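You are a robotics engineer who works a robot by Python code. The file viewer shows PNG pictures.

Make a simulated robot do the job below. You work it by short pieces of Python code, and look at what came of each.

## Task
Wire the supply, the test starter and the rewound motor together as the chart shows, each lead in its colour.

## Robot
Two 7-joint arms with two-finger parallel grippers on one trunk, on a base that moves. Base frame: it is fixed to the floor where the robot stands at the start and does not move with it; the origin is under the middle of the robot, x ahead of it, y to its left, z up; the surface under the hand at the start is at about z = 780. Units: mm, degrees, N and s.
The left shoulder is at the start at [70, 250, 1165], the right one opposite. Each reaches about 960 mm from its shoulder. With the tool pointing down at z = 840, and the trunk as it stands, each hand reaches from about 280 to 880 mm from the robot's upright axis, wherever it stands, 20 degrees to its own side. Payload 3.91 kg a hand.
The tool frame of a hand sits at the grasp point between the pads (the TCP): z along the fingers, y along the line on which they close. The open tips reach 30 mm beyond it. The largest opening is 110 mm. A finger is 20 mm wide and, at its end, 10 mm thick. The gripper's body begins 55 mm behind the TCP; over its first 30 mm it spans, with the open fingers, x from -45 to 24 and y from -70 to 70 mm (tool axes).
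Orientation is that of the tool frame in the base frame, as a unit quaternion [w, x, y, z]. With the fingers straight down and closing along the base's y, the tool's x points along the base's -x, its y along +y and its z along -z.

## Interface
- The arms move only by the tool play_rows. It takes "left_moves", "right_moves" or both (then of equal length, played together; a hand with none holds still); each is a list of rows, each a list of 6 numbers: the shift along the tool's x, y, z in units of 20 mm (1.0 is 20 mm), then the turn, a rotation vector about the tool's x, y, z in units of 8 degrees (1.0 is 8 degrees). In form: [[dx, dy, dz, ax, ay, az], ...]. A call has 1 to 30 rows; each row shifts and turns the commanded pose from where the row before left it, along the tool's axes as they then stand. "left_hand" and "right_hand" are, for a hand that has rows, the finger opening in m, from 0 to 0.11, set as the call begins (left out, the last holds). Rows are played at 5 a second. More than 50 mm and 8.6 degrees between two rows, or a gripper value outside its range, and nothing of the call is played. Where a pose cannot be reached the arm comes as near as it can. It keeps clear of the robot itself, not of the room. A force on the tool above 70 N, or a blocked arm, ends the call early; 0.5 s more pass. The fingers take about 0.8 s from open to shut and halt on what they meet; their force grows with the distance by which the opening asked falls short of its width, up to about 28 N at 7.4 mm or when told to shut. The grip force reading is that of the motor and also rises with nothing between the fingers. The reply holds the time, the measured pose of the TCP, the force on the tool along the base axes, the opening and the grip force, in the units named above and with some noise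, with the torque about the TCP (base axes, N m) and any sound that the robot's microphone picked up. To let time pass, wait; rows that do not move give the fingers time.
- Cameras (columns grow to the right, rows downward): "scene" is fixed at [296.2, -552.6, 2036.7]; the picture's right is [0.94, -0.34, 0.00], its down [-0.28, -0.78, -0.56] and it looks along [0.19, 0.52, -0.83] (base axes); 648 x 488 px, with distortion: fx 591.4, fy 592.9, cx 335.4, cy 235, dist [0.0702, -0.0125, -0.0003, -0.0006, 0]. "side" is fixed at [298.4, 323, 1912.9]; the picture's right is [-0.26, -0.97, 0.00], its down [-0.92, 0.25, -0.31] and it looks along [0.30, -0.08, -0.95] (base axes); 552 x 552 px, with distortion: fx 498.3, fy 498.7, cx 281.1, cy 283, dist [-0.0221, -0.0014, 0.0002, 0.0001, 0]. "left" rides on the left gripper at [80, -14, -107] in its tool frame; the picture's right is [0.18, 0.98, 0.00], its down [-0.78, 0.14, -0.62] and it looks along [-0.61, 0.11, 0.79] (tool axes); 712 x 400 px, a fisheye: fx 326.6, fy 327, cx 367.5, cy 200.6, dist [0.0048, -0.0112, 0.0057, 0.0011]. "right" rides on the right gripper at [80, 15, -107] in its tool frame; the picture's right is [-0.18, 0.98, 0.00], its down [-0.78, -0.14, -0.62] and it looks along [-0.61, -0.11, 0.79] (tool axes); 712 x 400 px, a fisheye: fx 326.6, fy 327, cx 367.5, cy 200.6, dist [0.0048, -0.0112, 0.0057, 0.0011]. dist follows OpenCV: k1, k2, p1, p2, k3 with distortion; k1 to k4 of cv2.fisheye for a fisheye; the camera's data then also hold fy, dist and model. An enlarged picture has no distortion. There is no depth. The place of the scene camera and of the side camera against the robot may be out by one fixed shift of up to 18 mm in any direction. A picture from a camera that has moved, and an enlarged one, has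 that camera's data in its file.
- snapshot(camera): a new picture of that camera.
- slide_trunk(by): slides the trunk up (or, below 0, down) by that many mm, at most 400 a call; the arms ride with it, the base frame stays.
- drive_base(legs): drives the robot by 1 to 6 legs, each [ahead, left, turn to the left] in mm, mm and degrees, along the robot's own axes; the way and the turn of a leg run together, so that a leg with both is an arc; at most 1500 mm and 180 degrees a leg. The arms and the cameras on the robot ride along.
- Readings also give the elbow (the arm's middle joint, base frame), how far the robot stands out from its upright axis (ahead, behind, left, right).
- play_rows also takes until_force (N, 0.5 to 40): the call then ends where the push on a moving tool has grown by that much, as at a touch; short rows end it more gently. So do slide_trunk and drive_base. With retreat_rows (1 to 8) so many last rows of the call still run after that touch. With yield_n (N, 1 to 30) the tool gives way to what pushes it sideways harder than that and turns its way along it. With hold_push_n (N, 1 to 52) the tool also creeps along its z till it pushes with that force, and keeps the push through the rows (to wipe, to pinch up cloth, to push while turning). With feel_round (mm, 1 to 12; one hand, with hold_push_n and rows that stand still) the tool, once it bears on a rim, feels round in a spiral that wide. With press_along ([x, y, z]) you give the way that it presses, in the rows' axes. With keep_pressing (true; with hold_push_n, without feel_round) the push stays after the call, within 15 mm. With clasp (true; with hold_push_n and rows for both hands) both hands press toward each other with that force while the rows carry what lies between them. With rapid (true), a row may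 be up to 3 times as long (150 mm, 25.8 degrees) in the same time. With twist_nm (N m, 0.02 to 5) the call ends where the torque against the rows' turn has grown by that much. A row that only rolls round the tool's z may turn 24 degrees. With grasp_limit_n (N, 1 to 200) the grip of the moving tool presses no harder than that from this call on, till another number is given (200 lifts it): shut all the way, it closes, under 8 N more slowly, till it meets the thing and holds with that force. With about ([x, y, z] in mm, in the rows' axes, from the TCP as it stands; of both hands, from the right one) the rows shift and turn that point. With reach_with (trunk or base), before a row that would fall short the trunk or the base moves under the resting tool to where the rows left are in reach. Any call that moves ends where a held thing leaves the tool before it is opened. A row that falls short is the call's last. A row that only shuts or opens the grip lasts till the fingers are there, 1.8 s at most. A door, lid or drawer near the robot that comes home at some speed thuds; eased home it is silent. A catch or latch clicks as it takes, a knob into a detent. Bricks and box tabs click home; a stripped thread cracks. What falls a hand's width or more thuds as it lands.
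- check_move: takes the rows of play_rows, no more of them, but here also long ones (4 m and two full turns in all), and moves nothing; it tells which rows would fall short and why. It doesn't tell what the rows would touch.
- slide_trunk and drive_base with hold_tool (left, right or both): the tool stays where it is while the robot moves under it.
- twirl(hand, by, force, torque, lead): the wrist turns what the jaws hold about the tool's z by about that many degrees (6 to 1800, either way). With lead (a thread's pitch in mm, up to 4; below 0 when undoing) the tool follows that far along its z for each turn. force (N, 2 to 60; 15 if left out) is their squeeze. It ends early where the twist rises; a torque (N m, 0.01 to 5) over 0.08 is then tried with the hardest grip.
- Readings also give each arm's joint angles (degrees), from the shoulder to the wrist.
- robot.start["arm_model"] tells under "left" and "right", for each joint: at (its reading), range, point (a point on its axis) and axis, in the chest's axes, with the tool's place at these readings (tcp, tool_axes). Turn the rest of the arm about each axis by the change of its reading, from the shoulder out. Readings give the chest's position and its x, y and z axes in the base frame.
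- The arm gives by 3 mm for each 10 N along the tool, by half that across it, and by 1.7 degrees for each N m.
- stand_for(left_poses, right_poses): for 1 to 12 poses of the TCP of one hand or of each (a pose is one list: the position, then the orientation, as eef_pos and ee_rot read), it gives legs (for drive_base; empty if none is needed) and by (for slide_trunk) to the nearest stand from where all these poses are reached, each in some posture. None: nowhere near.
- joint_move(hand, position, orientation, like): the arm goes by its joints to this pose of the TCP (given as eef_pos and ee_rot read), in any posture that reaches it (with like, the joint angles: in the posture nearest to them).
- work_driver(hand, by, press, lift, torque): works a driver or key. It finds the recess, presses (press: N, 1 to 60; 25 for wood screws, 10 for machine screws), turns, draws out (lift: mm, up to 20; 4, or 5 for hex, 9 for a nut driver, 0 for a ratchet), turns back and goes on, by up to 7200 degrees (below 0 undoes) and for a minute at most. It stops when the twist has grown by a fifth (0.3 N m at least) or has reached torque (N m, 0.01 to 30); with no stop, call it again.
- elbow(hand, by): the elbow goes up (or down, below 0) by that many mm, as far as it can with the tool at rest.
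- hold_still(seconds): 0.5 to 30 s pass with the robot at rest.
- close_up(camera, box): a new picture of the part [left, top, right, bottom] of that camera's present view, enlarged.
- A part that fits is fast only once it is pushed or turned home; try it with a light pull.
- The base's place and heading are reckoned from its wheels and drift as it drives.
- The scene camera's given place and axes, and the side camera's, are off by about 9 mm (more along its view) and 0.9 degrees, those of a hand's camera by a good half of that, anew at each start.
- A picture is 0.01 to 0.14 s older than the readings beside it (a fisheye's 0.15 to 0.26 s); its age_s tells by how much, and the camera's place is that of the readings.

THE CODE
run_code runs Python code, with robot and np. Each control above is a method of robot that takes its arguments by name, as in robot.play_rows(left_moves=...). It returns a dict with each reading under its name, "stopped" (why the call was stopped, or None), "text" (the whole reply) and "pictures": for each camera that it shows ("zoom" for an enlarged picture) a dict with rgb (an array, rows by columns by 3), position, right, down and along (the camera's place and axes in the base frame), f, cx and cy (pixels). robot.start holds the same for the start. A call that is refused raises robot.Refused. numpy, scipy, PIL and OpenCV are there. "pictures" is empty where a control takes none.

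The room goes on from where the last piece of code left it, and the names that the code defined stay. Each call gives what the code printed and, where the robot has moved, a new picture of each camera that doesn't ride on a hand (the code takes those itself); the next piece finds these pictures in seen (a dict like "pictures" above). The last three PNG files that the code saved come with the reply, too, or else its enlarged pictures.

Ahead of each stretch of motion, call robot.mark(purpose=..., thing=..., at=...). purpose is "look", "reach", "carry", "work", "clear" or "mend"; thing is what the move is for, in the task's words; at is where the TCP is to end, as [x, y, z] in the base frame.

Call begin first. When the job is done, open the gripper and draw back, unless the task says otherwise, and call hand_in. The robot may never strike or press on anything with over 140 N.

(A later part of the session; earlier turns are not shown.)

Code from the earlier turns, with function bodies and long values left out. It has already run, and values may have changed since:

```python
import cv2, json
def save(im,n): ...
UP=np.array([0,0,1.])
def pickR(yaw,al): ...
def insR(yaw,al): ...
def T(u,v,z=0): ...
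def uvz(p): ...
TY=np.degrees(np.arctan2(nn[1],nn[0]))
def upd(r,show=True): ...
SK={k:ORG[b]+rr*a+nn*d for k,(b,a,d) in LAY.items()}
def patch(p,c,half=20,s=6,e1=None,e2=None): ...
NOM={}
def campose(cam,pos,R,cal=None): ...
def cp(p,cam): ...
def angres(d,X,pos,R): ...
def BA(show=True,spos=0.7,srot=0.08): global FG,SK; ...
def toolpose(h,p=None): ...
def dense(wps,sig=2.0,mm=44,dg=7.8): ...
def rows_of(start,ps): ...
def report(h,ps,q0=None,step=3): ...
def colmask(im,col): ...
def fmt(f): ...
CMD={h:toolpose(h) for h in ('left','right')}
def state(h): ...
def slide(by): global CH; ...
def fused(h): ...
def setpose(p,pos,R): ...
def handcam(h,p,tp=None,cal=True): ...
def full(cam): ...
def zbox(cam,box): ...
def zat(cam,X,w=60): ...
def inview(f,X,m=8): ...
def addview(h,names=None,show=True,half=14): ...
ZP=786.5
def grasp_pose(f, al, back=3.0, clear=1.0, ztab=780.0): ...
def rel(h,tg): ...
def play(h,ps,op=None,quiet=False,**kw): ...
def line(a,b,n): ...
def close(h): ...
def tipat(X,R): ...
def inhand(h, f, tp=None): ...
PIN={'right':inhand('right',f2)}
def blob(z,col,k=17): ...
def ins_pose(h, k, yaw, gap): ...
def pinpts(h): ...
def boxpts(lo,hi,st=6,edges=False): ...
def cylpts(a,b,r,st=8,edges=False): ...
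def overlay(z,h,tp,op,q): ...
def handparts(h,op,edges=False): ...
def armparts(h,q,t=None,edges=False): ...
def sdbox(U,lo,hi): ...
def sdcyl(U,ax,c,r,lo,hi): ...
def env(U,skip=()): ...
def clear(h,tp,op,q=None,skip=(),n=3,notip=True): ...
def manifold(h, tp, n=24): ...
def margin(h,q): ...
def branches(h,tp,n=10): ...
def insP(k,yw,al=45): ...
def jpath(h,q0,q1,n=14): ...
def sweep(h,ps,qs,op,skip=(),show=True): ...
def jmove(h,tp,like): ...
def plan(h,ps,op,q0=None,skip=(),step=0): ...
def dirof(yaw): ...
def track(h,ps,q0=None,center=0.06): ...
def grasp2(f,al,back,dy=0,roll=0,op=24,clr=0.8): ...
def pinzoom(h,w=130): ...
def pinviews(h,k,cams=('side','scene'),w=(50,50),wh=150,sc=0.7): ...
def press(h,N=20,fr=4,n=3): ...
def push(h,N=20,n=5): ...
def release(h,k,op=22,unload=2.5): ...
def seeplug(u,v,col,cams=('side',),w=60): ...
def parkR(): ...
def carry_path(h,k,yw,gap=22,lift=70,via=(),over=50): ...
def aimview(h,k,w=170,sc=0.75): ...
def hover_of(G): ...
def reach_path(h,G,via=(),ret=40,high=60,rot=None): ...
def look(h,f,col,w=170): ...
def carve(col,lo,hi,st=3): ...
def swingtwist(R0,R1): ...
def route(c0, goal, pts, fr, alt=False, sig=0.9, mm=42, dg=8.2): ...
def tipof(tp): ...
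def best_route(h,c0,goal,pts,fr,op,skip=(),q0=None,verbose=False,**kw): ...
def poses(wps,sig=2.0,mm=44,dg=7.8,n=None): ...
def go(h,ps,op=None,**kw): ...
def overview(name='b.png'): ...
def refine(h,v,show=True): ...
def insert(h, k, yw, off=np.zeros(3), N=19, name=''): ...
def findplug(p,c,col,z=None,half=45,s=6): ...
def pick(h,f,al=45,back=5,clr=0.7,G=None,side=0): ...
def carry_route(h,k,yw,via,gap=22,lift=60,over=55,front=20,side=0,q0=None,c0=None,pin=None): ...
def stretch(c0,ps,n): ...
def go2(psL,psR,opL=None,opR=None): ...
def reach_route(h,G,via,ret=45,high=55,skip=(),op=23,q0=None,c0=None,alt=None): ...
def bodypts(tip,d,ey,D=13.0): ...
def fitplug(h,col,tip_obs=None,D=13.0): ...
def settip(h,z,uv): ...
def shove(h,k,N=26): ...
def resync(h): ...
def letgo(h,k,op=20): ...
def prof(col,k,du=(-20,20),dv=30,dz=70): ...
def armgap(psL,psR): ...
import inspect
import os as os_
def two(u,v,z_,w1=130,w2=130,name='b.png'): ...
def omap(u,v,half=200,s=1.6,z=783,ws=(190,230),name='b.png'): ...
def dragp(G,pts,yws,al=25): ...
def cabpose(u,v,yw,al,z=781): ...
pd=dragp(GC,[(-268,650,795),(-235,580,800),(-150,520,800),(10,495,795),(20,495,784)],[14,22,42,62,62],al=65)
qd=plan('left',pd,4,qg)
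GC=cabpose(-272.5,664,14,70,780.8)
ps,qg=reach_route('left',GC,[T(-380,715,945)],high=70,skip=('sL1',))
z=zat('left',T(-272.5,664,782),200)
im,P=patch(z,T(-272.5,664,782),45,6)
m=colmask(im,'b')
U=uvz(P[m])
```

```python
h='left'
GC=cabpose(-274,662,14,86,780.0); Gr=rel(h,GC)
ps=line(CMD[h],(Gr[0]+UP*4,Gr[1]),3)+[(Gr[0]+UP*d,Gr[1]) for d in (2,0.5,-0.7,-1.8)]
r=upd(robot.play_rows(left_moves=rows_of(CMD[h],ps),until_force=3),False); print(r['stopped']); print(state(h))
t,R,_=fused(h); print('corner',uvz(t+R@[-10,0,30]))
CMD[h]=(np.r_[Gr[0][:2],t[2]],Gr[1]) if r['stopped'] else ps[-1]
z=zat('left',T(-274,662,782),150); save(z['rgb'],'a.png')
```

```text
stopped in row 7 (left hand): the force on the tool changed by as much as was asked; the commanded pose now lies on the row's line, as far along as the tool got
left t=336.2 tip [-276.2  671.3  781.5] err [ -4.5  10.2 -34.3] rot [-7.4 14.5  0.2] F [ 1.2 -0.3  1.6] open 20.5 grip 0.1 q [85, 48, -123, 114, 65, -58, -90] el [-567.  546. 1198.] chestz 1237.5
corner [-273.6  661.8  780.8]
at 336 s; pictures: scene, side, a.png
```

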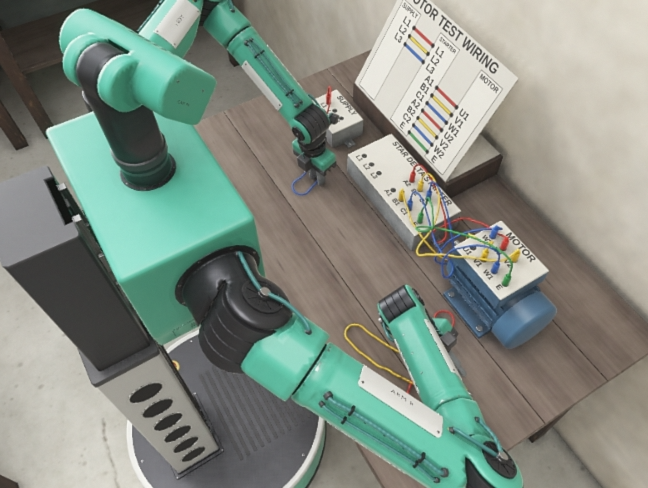

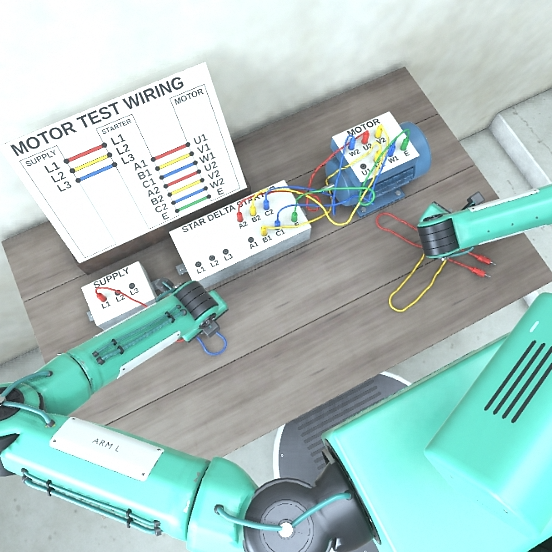

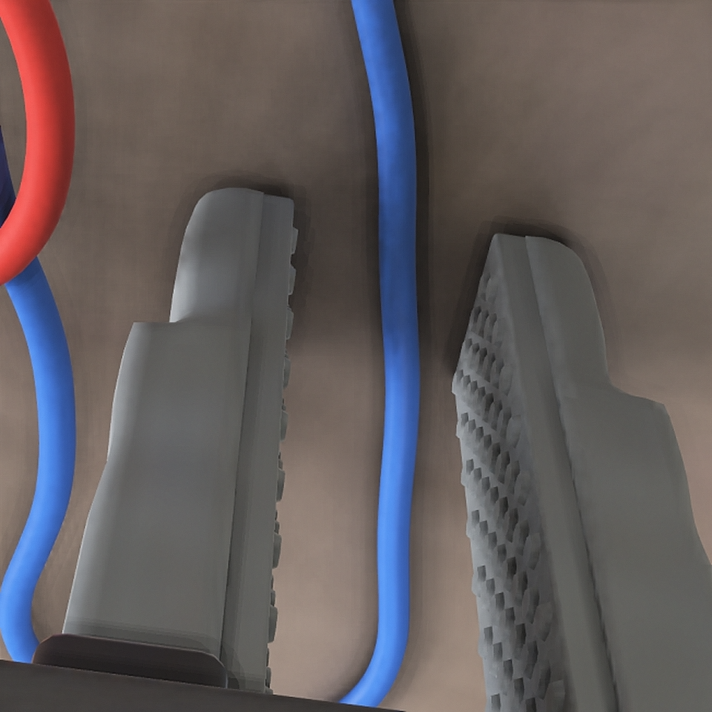

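```python
p,R=CMD[h]
r=upd(robot.play_rows(left_moves=rows_of(CMD[h],[(p+UP*0.3,R)]),left_hand=0.0,grasp_limit_n=14),False); CMD[h]=(p+UP*0.3,R); print(state(h))
z=zat('left',T(-274,662,782),150); save(cv2.resize(z['rgb'],None,fx=0.5,fy=0.5,interpolation=cv2.INTER_AREA),'a.png')
pd1=dragp(CMD[h],[(-272,655,800),(-240,580,810),(-170,525,810),(-70,505,805)],[14,22,38,48],al=86)
qd=plan(h,pd1,4); print(robot.check_move(left_moves=rows_of(CMD[h],pd1))['text'])
pd=dragp(CMD[h],[(-272,655,800),(-240,580,810),(-170,525,810),(10,495,800),(20,495,785)],[14,22,38,55,55],al=86)
qd=plan(h,pd,4); print(robot.check_move(left_moves=rows_of(CMD[h],pd))['text'])
```

```text
left t=337.1 tip [-276.4  671.3  781.6] err [-1.   2.7 -0.2] rot [-0.2  0.4  0.3] F [0.3 0.5 0.1] open 3.1 grip 28.0 q [85, 48, -123, 114, 65, -58, -90] el [-565.  546. 1200.] chestz 1237.5
left 15 rows; end q [  67.   23. -108.  127.   55.  -87.  -21.] elbow [-414.  614. 1081.] min margin 11 max err 0.0 clear [(60.1, 'rail', 'sta', 0), (74.5, 'rail', 'sta', 1), (91.2, 'rail', 'sta', 2)]
every row is in reach
left 19 rows; end q [  62.    9. -106.  116.   56.  -89.  -12.] elbow [-321.  621. 1046.] min margin 11 max err 0.0 clear [(60.3, 'rail', 'sta', 0), (75.0, 'rail', 'sta', 1), (88.8, 'rail', 'table', 18)]
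every row is in reach
at 338 s; pictures: scene, side, a.png
```

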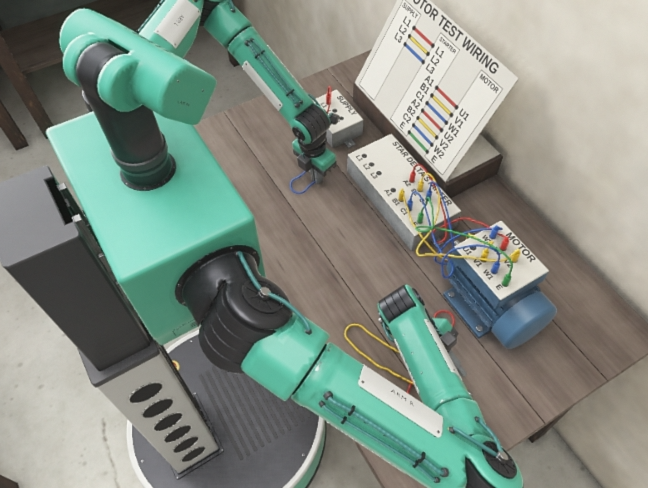

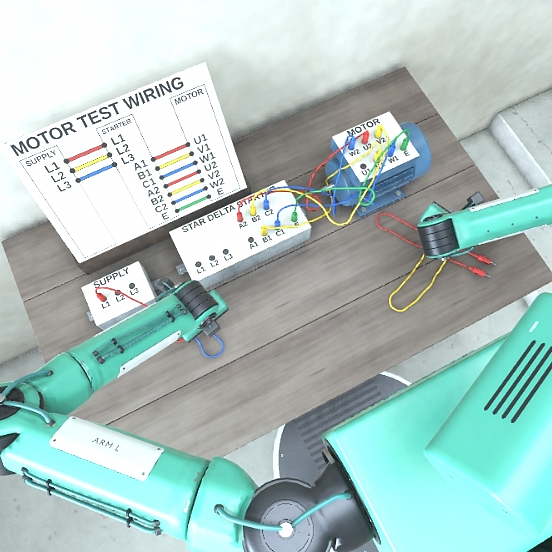

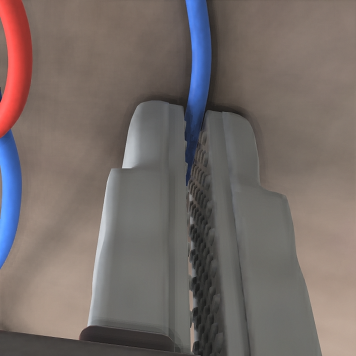

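```python
robot.mark(purpose='mend',thing='blue lead, drawn away from the supply box',at=pd1[-1][0].tolist())
r=play(h,pd1)
omap(-300,640,270,1.3,ws=(240,290))
```

```text
left t=341.8 tip [-78.7 514.9 805.5] err [-1.3  3.3 -0.2] rot [-0.   0.1  0.3] F [0.  0.1 0.6] open 3.5 grip 14.7 q [70, 22, -111, 127, 56, -84, -19] el [-405.  622. 1098.] chestz 1235.4
at 342 s; pictures: scene, side, b.png
```

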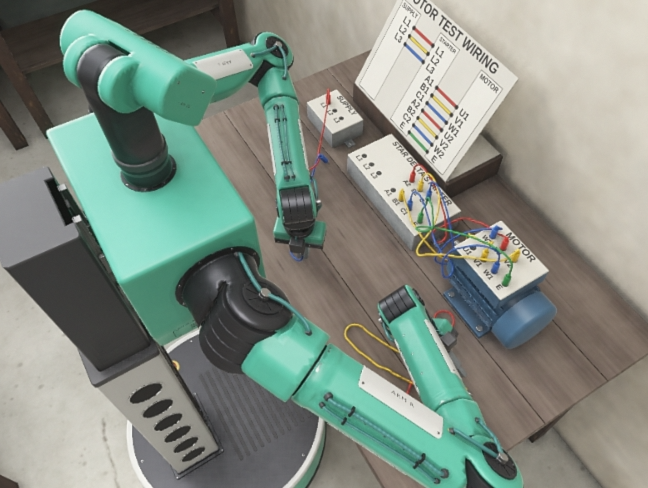

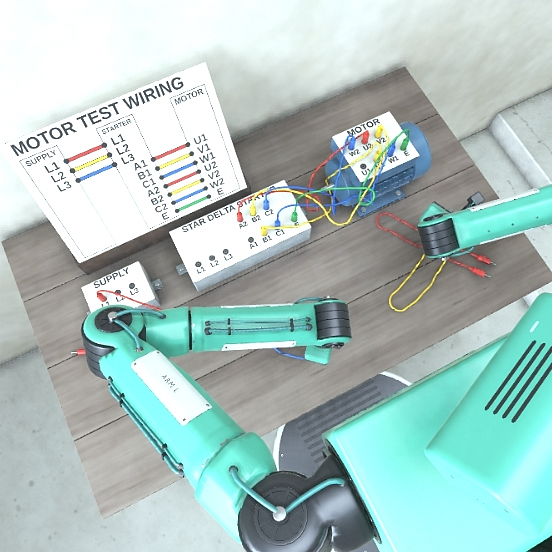

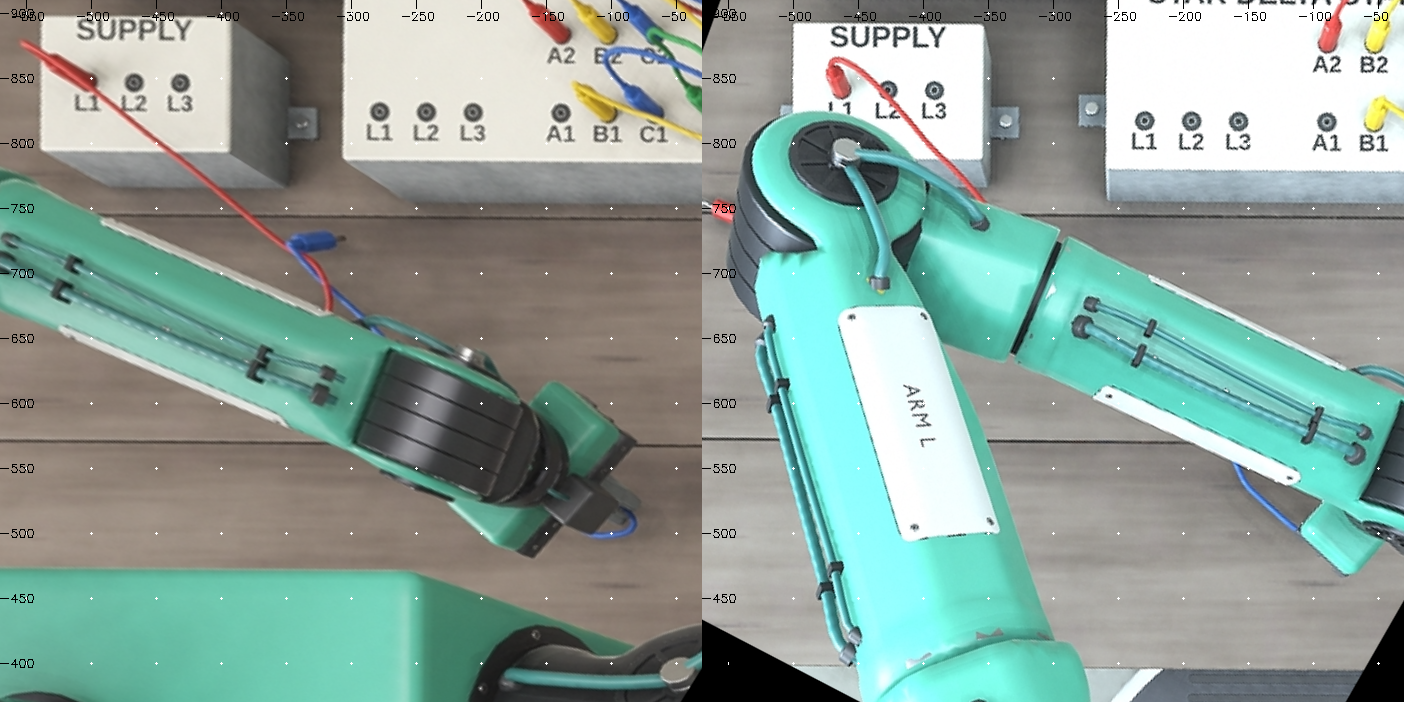

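```python
a=zat('scene',T(-310,690,800),70)['rgb']; f=full('left')['rgb']
zl=zat('left',T(-300,690,810),160)['rgb']
save(np.hstack([cv2.resize(a,(712,536)),cv2.resize(zl,(536,536))]),'a.png'); save(f,'b.png')
```

```text
at 342 s; pictures: a.png, b.png
```

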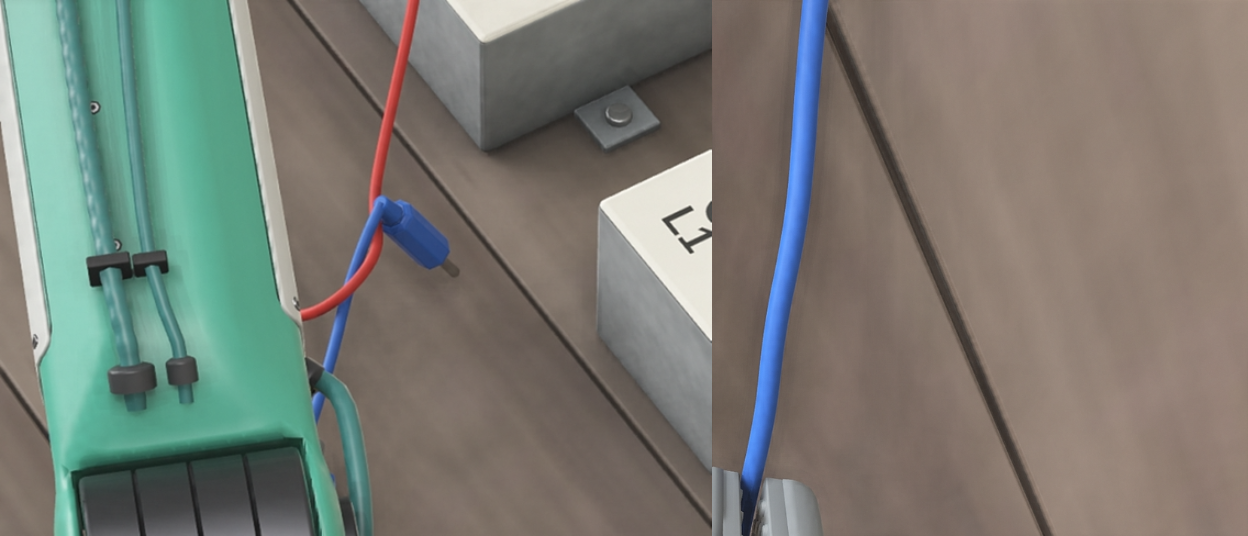

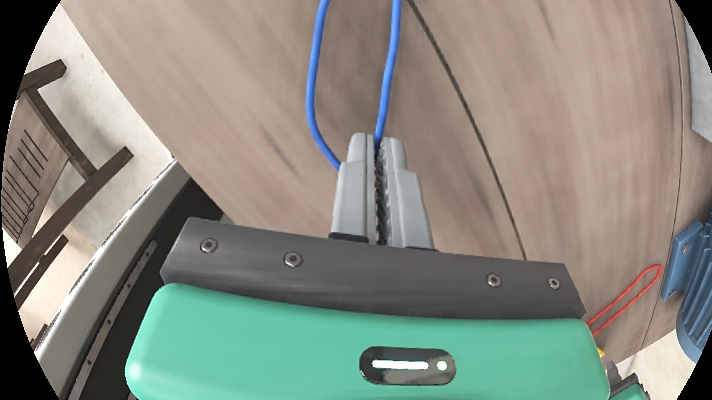

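```python
pd2=dragp(CMD[h],[(-20,470,805),(5,450,792)],[48,48],al=86)
qd=plan(h,pd2,4)
robot.mark(purpose='mend',thing='blue lead, drawn free of the red loop',at=pd2[-1][0].tolist())
r=go(h,pd2)
omap(-300,640,290,1.2,ws=(260,310))
```

```text
left 6 rows; end q [  64.    8. -111.  123.   55.  -89.  -10.] elbow [-311.  627. 1057.] min margin 17 max err 0.0 clear [(95.8, 'rail', 'table', 5), (99.1, 'rail', 'table', 4), (105.2, 'rail', 'table', 3)]
left t=343.5 tip [ -1.8 458.8 792.8] err [0.5 2.4 0.1] rot [-0.2  0.4  0.3] F [0.5 0.3 0.5] open 3.5 grip 14.7 q [65, 8, -112, 123, 55, -88, -10] el [-315.  626. 1058.] chestz 1237.2
at 345 s; pictures: scene, side, b.png
```

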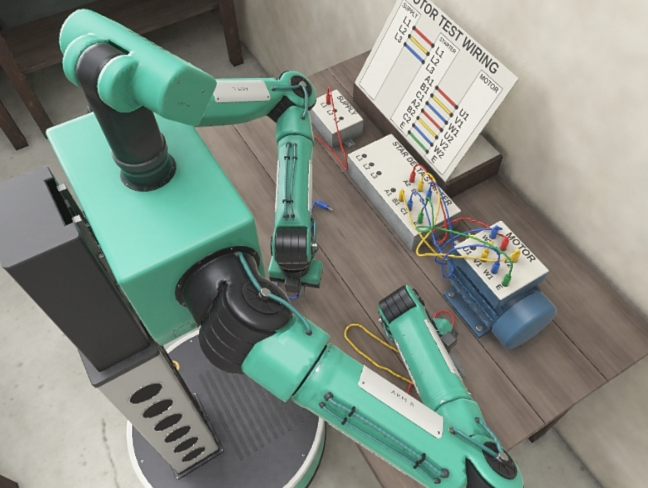

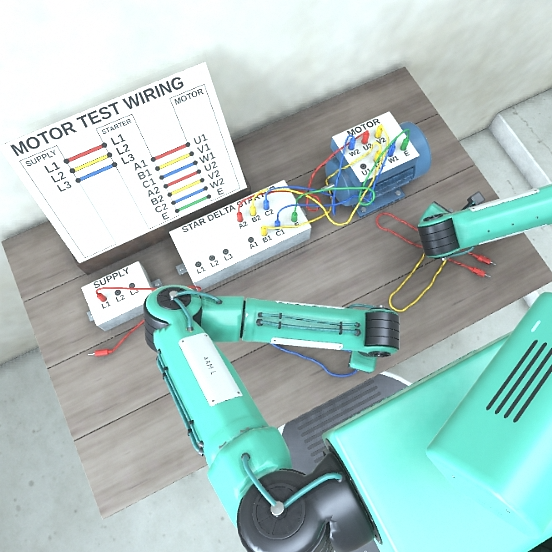

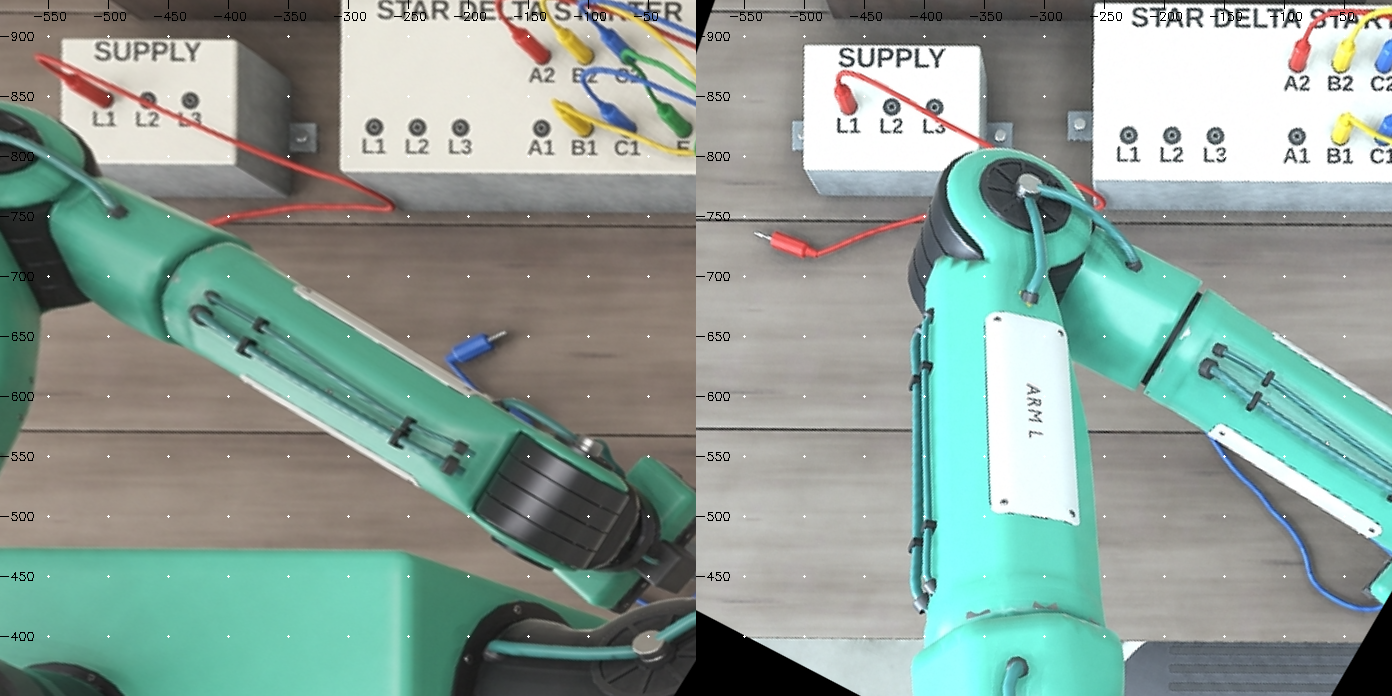

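```python
fB=seeplug(-192,642,'b',('scene',)); fRa1=seeplug(-513,727,'r',('side',))
VERB=True
G=grasp_pose(fB,45,back=5)
for via in ([T(-60,500,900)],):
    ps,qg=reach_route('left',G,via,ret=35,high=25)
for k in ('L3','sL3'):
    carry_route('left',k,0,[T((-192+uvz(SK[k])[0])/2,690,920)],q0=qg,c0=G,pin=inhand('left',fB,G),over=40)
for al in (45,50,55,60):
    G1=grasp_pose(fRa1,al,back=5); print(al,clear('left',G1,22),[b[1].round().tolist() for b in branches('left',G1)])
```

```text
scene uvz [-192.8  639.2  786.5] yaw -51.9 w 15.1 l 31.1
side uvz [-511.8  723.2  786.5] yaw 82.9 w 13.4 l 30.4
   option 111 17 [  88.   59. -137.  123.    5.  -12. -119.] err 8.3 lowest elbow 1067 margin 1
   option -249 30 [ 12.  60. -46. 123.  62. -40. 161.] err 8.3 lowest elbow 1000 margin 1
twist 111 left 17 rows; end q [  88.   59. -137.  123.    5.  -12. -119.] elbow [-612.  491. 1212.] min margin 1 max err 8.3 clear [(78.2, 'dbox', 'table', 16), (95.1, 'dbox', 'table', 15), (110.1, 'tip-1', 'sta', 14)]
  at grasp [  80.   57. -132.  119.    2.  -12. -119.] [(47.7, 'dbox', 'table'), (51.2, 'rail', 'table')]
   option 132 20 [ 111.    1. -146.  126.   32.  -78. -171.] err 160.1 lowest elbow 1197 margin 1
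   option -228 30 [ 45.  38. -69. 120.  13. -84.  72.] err 0.0 lowest elbow 1010 margin 10
twist -228 left 30 rows; end q [ 45.  38. -69. 120.  13. -84.  72.] elbow [-509.  509. 1010.] min margin 10 max err 0.0 clear [(44.4, 'tip-1', 'sta', 29), (55.3, 'tip-1', 'sta', 28), (64.5, 'dbox', 'table', 0)]
  seated [ 42.  38. -70. 117.   9. -80.  73.] [(19.1, 'fin-1', 'sta'), (19.1, 'fin1', 'sta'), (60.5, 'tip-1', 'pA2')]
  last tips [[-4, -44, 85], [-3, -38, 87], [-2, -32, 88], [-1, -26, 90], [0, -18, 82], [0, -7, 62], [0, -2, 51]]
   option 132 20 [ 103.   60. -139.  116. -162.   43.  -81.] err 87.5 lowest elbow 1197 margin 1
   option -228 30 [ 60.  68. -86. 116.  25. -51.  72.] err 0.0 lowest elbow 1155 margin 10
twist -228 left 30 rows; end q [ 60.  68. -86. 116.  25. -51.  72.] elbow [-642.  417. 1155.] min margin 10 max err 0.0 clear [(43.9, 'tip-1', 'sup', 29), (51.2, 'tip1', 'psL1', 28), (62.9, 'tip1', 'psL1', 27)]
  seated [ 57.  66. -86. 112.  20. -48.  75.] [(18.6, 'fin-1', 'sup'), (18.6, 'fin1', 'sup'), (36.7, 'fin1', 'psL1')]
  last tips [[28, -52, 88], [21, -44, 89], [13, -36, 90], [6, -28, 90], [1, -18, 83], [0, -7, 62], [0, -2, 51]]
45 [(1.9, 'rail', 'sup'), (13.1, 'body', 'sup'), (22.3, 'fin1', 'sup')] [[74.0, 57.0, -117.0, 104.0, 34.0, -86.0, -41.0], [79.0, 56.0, -123.0, 104.0, -144.0, 84.0, 142.0], [9.0, 39.0, -23.0, 104.0, -6.0, -99.0, -88.0], [93.0, -20.0, 145.0, 104.0, 40.0, -14.0, 50.0]]
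50 [(2.1, 'rail', 'sup'), (15.1, 'body', 'sup'), (22.3, 'fin1', 'sup')] [[74.0, 59.0, -115.0, 104.0, 37.0, -82.0, -44.0], [79.0, 58.0, -120.0, 104.0, -141.0, 81.0, 138.0], [9.0, 39.0, -20.0, 104.0, -0.0, -99.0, -90.0], [93.0, -22.0, 141.0, 104.0, -0.0, -11.0, 90.0]]
55 [(3.6, 'rail', 'sup'), (19.0, 'body', 'sup'), (22.3, 'fin1', 'sup')] [[71.0, 62.0, -108.0, 104.0, 40.0, -80.0, -49.0], [78.0, 61.0, -117.0, 104.0, -138.0, 77.0, 134.0], [8.0, 37.0, -15.0, 104.0, 3.0, -99.0, -94.0]]
60 [(8.6, 'rail', 'sup'), (22.3, 'fin1', 'sup'), (23.4, 'body', 'sup')] [[60.0, 64.0, -92.0, 103.0, 42.0, -80.0, -57.0], [74.0, 63.0, -111.0, 103.0, -134.0, 75.0, 129.0], [8.0, 36.0, -11.0, 103.0, 7.0, -99.0, -98.0], [25.0, -22.0, 46.0, 103.0, 136.0, 76.0, 21.0]]
at 346 s; pictures: 729_zoom.png, 730_zoom.png
```

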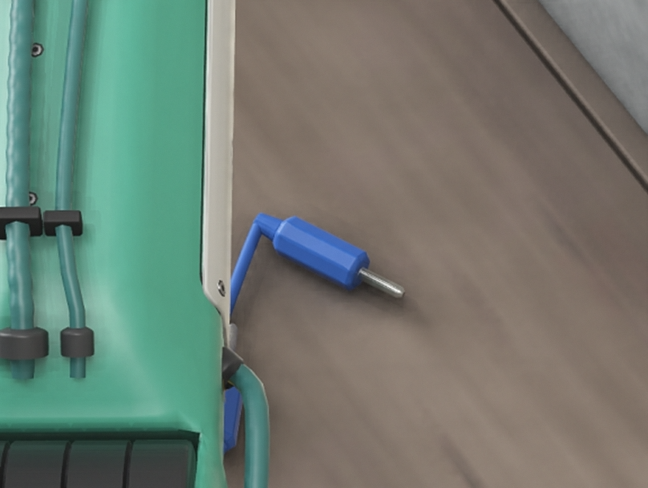

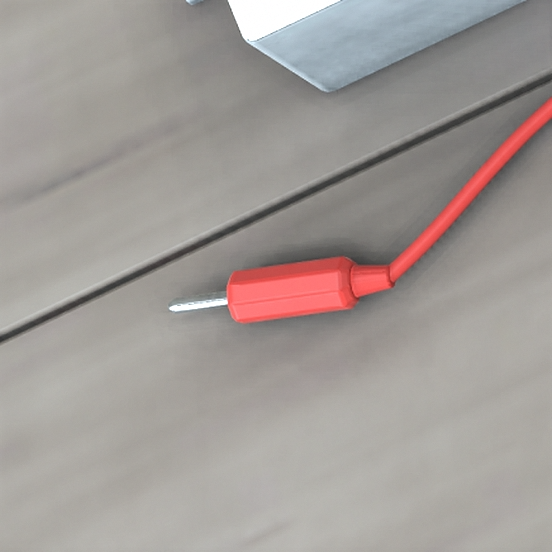

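```python
VERB=False
p,R=CMD[h]; robot.mark(purpose='clear',thing='blue lead',at=(p+UP*35).tolist())
r=upd(robot.play_rows(left_moves=[[0]*6],left_hand=0.021,grasp_limit_n=200),False); resync(h); print(state(h))
fB=seeplug(-192,642,'b',('scene',)); G=grasp_pose(fB,45,back=5)
ps,qg=reach_route('left',G,[T(-90,560,855)],ret=35,high=20)
omap(-200,600,220,1.5,ws=(200,240))
```

```text
left t=346.4 tip [ -2.1 459.3 792.3] err [ 0.4  0.6 -0.3] rot [ 0.1 -0.   0. ] F [-0.1  0.3 -0.1] open 21.6 grip 0.1 q [65, 8, -112, 122, 55, -88, -10] el [-315.  626. 1058.] chestz 1237.2
scene uvz [-192.5  638.3  786.5] yaw -51.8 w 14.9 l 31.1
twist 111 left 17 rows; end q [  85.   60. -134.  124.   13.  -13. -128.] elbow [-617.  483. 1203.] min margin 8 max err 0.0 clear [(78.2, 'dbox', 'table', 16), (95.1, 'dbox', 'table', 15), (106.8, 'tip-1', 'sta', 14)]
  at grasp [  77.   58. -128.  120.    9.  -13. -127.] [(47.7, 'dbox', 'table'), (51.2, 'rail', 'table')]
at 346 s; pictures: scene, side, b.png
```

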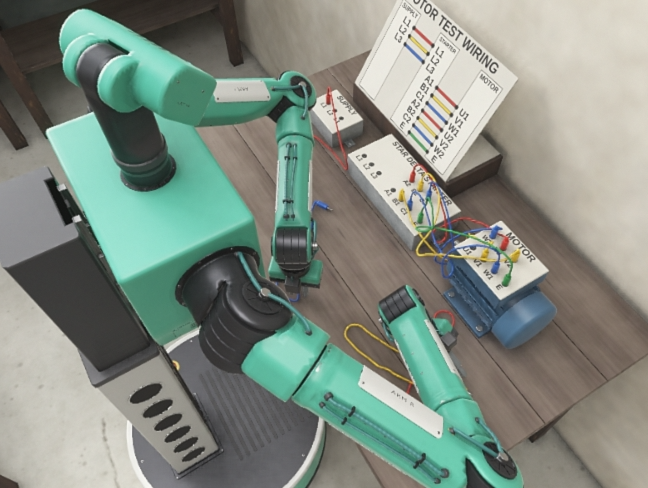

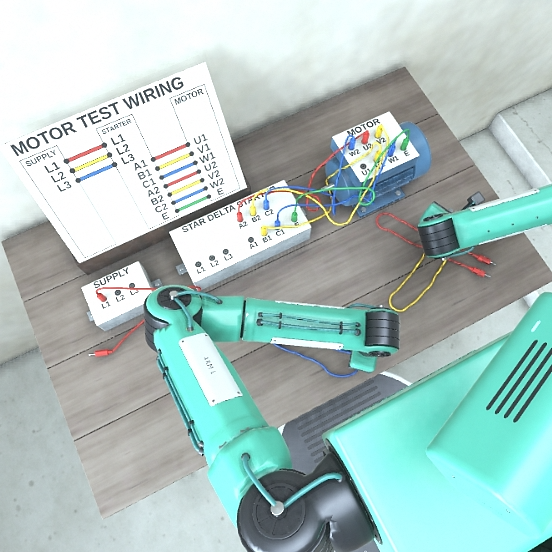

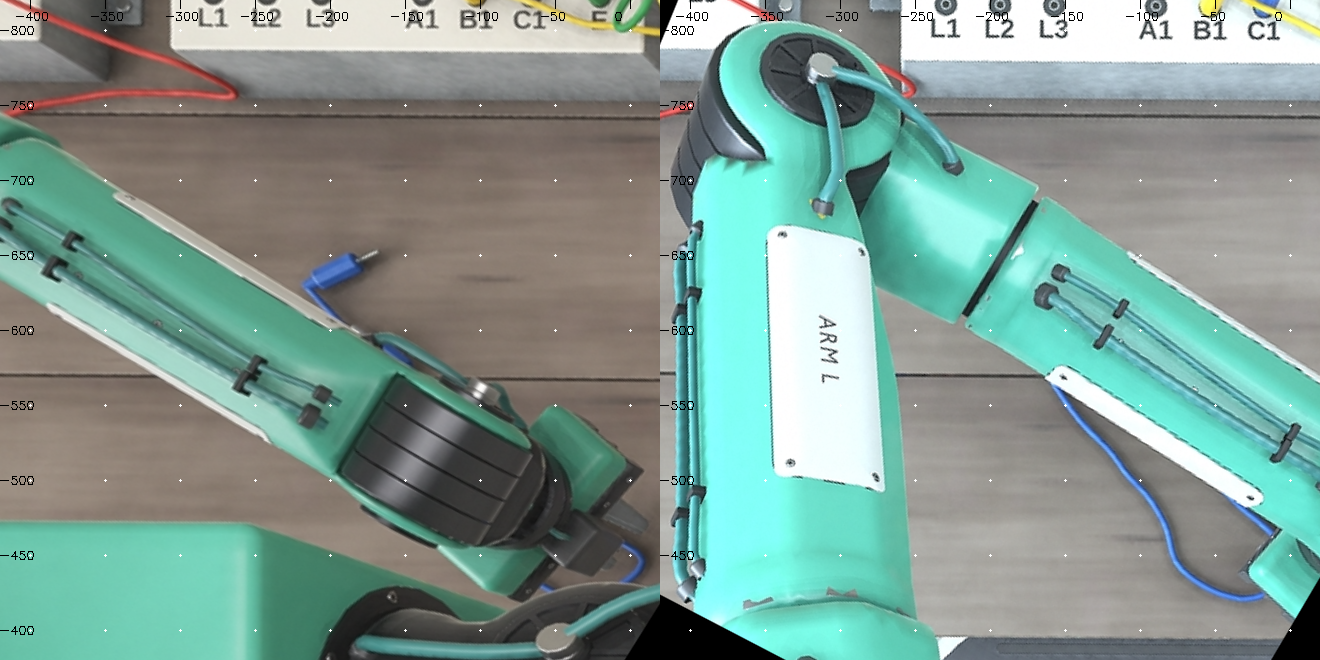

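```python
robot.mark(purpose='reach',thing='plug of the blue lead (supply L3 - starter L3)',at=G[0].tolist())
go(h,ps)
g=look(h,fB,'b')
omap(-200,600,220,1.5,ws=(200,240))
```

```text
left t=350.3 tip [-198.2  639.   820.3] err [0.1 3.4 1.7] rot [ 0.2 -0.1  0.2] F [ 0.5 -0.6  1.1] open 21.6 grip 0.0 q [82, 62, -129, 124, 22, -14, -139] el [-624.  470. 1190.] chestz 1235.0
left uvz [-190.7  638.7  786.5] yaw -51.9 w 13.2 l 29.8
at 350 s; pictures: scene, side, a.png, b.png
```

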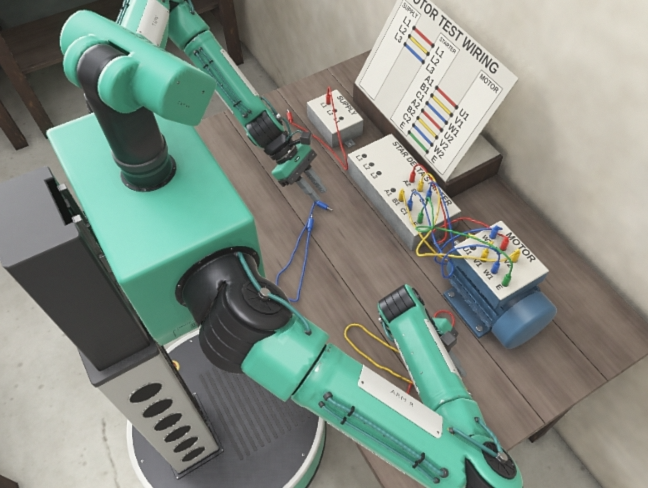

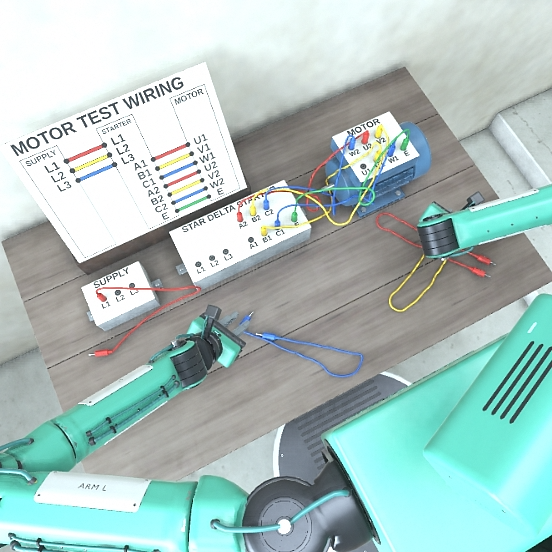

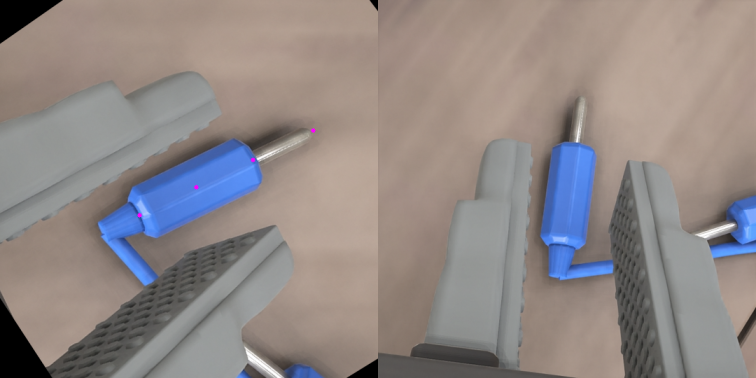

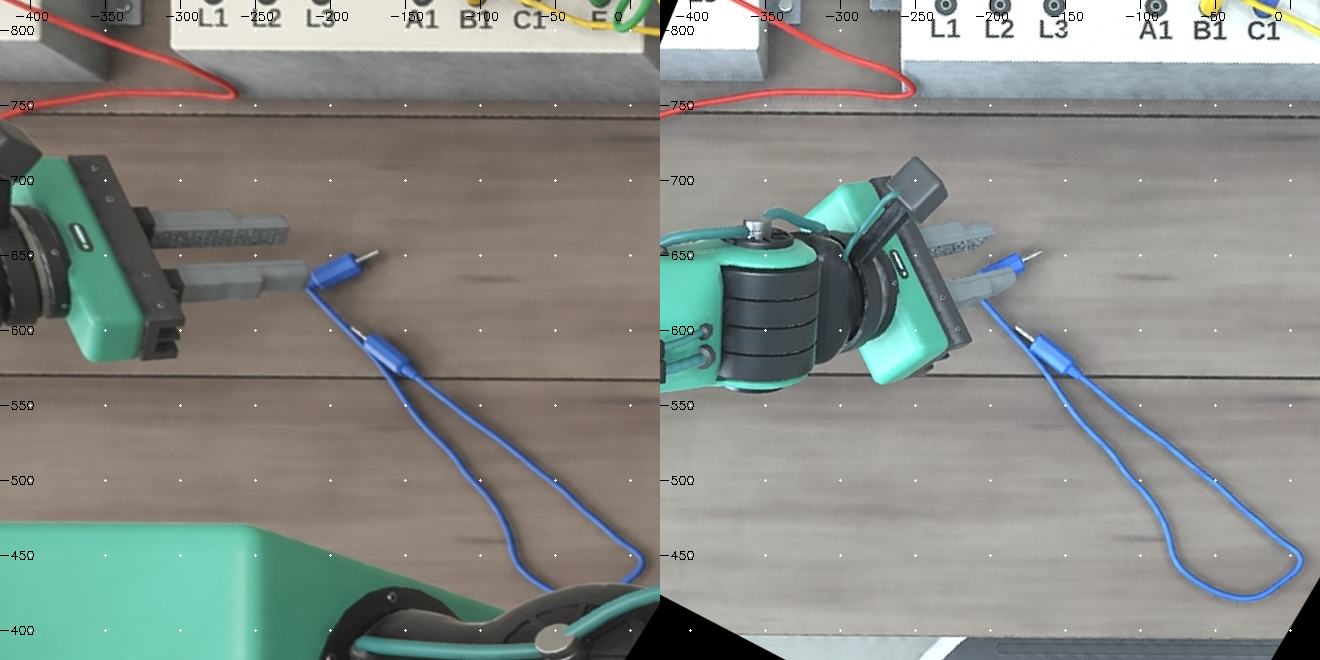

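```python
fB=g
z=pick(h,fB,al=45,back=5,clr=1.0)
prof('r','sL3',du=(-70,70),dv=50,dz=90)
```

```text
Fz 0.7 corner 779.5 pin [20.9  0.  51.5]
left t=351.8 tip [-189.9  639.8  786.2] err [-0.8  3.  -0.1] rot [0.2 0.1 0.2] F [1.1 0.3 1.2] open 12.2 grip 28.2 q [74, 59, -124, 120, 17, -14, -136] el [-614.  478. 1159.] chestz 1235.0
[[365.4, 287.4], [346.3, 435.5], [309.4, 722.1]]
sL3 r [(-65, [-0.0, 24.0]), (-55, [-5.0, 50.0]), (-45, [-6.0, 70.0]), (-35, [-12.0, 72.0]), (-25, [-16.0, 68.0]), (-15, [-22.0, 67.0]), (-5, [-24.0, 61.0]), (5, [-28.0, 54.0]), (15, [-30.0, 42.0]), (25, [-34.0, 36.0]), (35, [-36.0, 31.0]), (45, [-41.0, 25.0]), (55, [-44.0, 18.0]), (65, [-47.0, 13.0])]
at 352 s; pictures: scene, side, p.png
```

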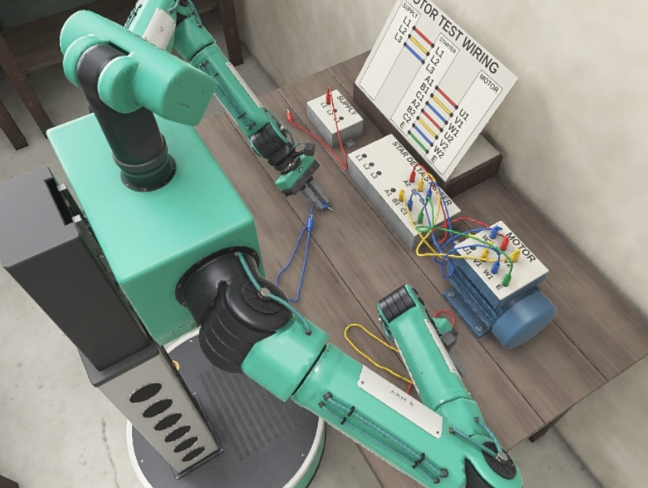

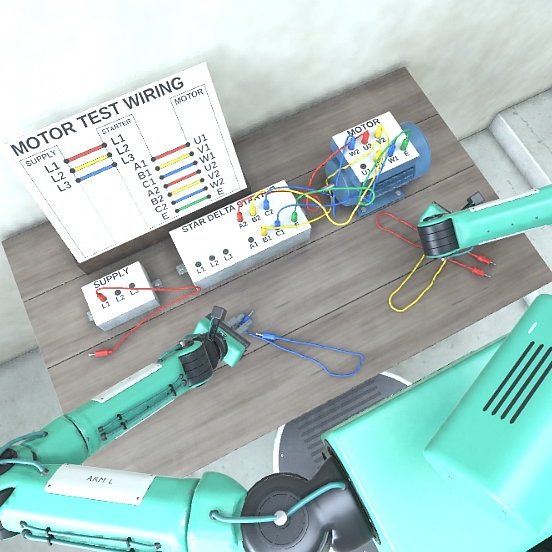

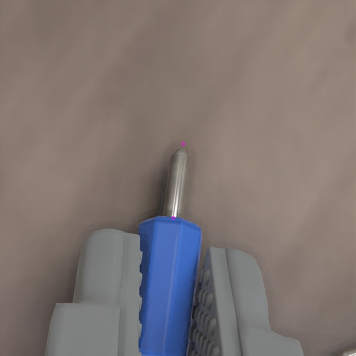

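```python
os_.remove('p.png'); k='sL3'
ps,I=carry_route(h,k,0,[T(-300,680,925)],over=62,front=8)
robot.mark(purpose='carry',thing='blue plug to supply L3',at=I[0].tolist())
go(h,ps); v=addview(h); refine(h,v); z,b,z2=aimview(h,k)
omap(-300,680,260,1.2,ws=(230,280))
```

```text
twist -228 left 30 rows; end q [ 56.  68. -80. 116.  25. -52.  70.] elbow [-642.  412. 1144.] min margin 10 max err 0.0 clear [(44.9, 'tip-1', 'sup', 29), (52.3, 'tip1', 'psL1', 28), (62.9, 'dbox', 'table', 0)]
  seated [ 52.  66. -81. 112.  21. -49.  72.] [(19.6, 'fin-1', 'sup'), (19.6, 'fin1', 'sup'), (36.6, 'fin1', 'psL1')]
  last tips [[25, -46, 106], [18, -36, 108], [12, -26, 110], [5, -16, 112], [1, -8, 100], [0, -3, 69], [0, -1, 52]]
left t=358.3 tip [-383.1  816.5  893.8] err [0.6 0.8 2.6] rot [ 0.1 -0.4  0. ] F [-0.4  0.1 -0.7] open 12.1 grip 27.8 q [60, 68, -84, 116, 25, -51, 72] el [-643.  415. 1149.] chestz 1235.6
left {'sL2': [0.6, -5.1], 'sL3': [0.2, -4.5], 'L1': [-1.7, -2.8], 'L2': [-1.9, -2.2], 'L3': [-1.9, -1.7]}
refined by [0.18, 2.22, 1.42] [0.14, -0.02, -0.47] rms 0.04 pin moved [0.24, 2.27, 1.44]
pin px [[340.8, 434.6], [327.3, 538.8]] socket ([0.09, 0.05, -0.0], np.float64(14.13))
at 358 s; pictures: scene, side, a.png, b.png
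```

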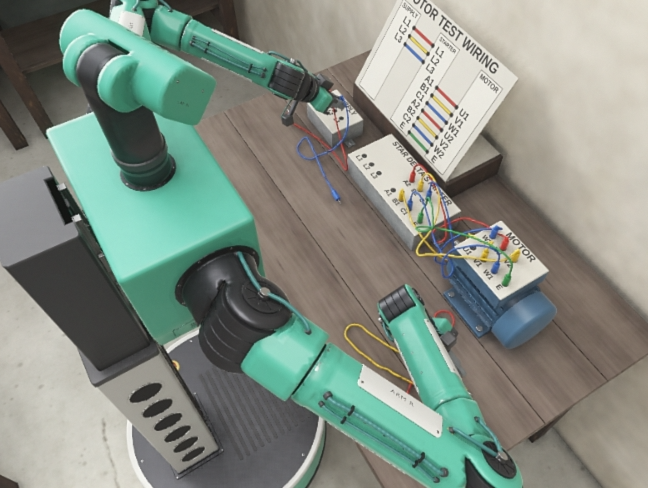

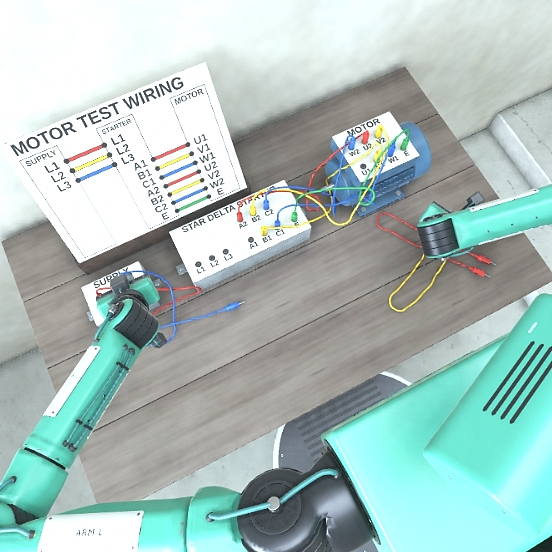

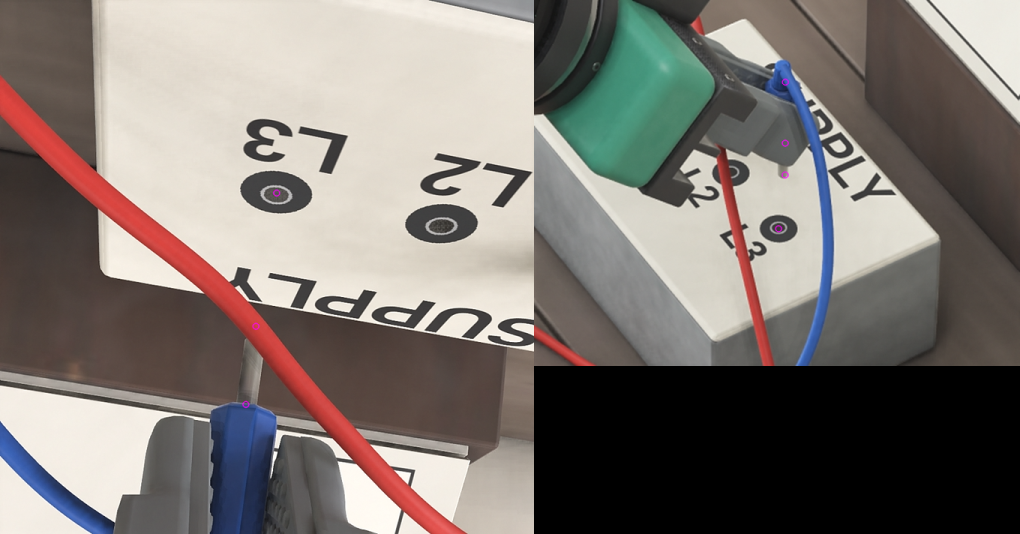

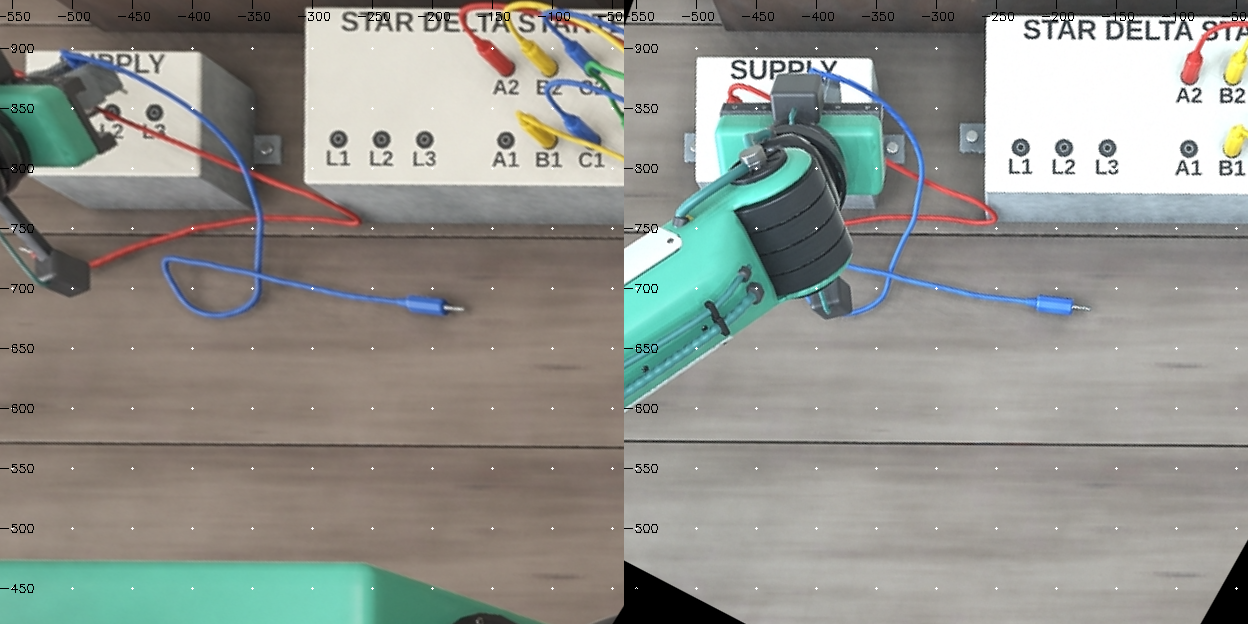

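```python
PIN[h]=(PIN[h][0]-1.1*PIN[h][1],PIN[h][1])
r,d=insert(h,k,0,name='blue',N=20)
two(-384,800,850,80,110)
```

```text
stopped in row 11  heard snap pin-socket [  0.1  -1.  -16.1]
left t=361.5 tip [-383.4  814.8  852.5] err [0.8 1.3 1.1] rot [ 0.1 -0.8 -0. ] F [1.2 0.7 3.5] open 12.1 grip 27.6 q [54, 67, -84, 113, 19, -48, 75] el [-636.  414. 1128.] chestz 1235.3
at 364 s; pictures: scene, side, b.png
```

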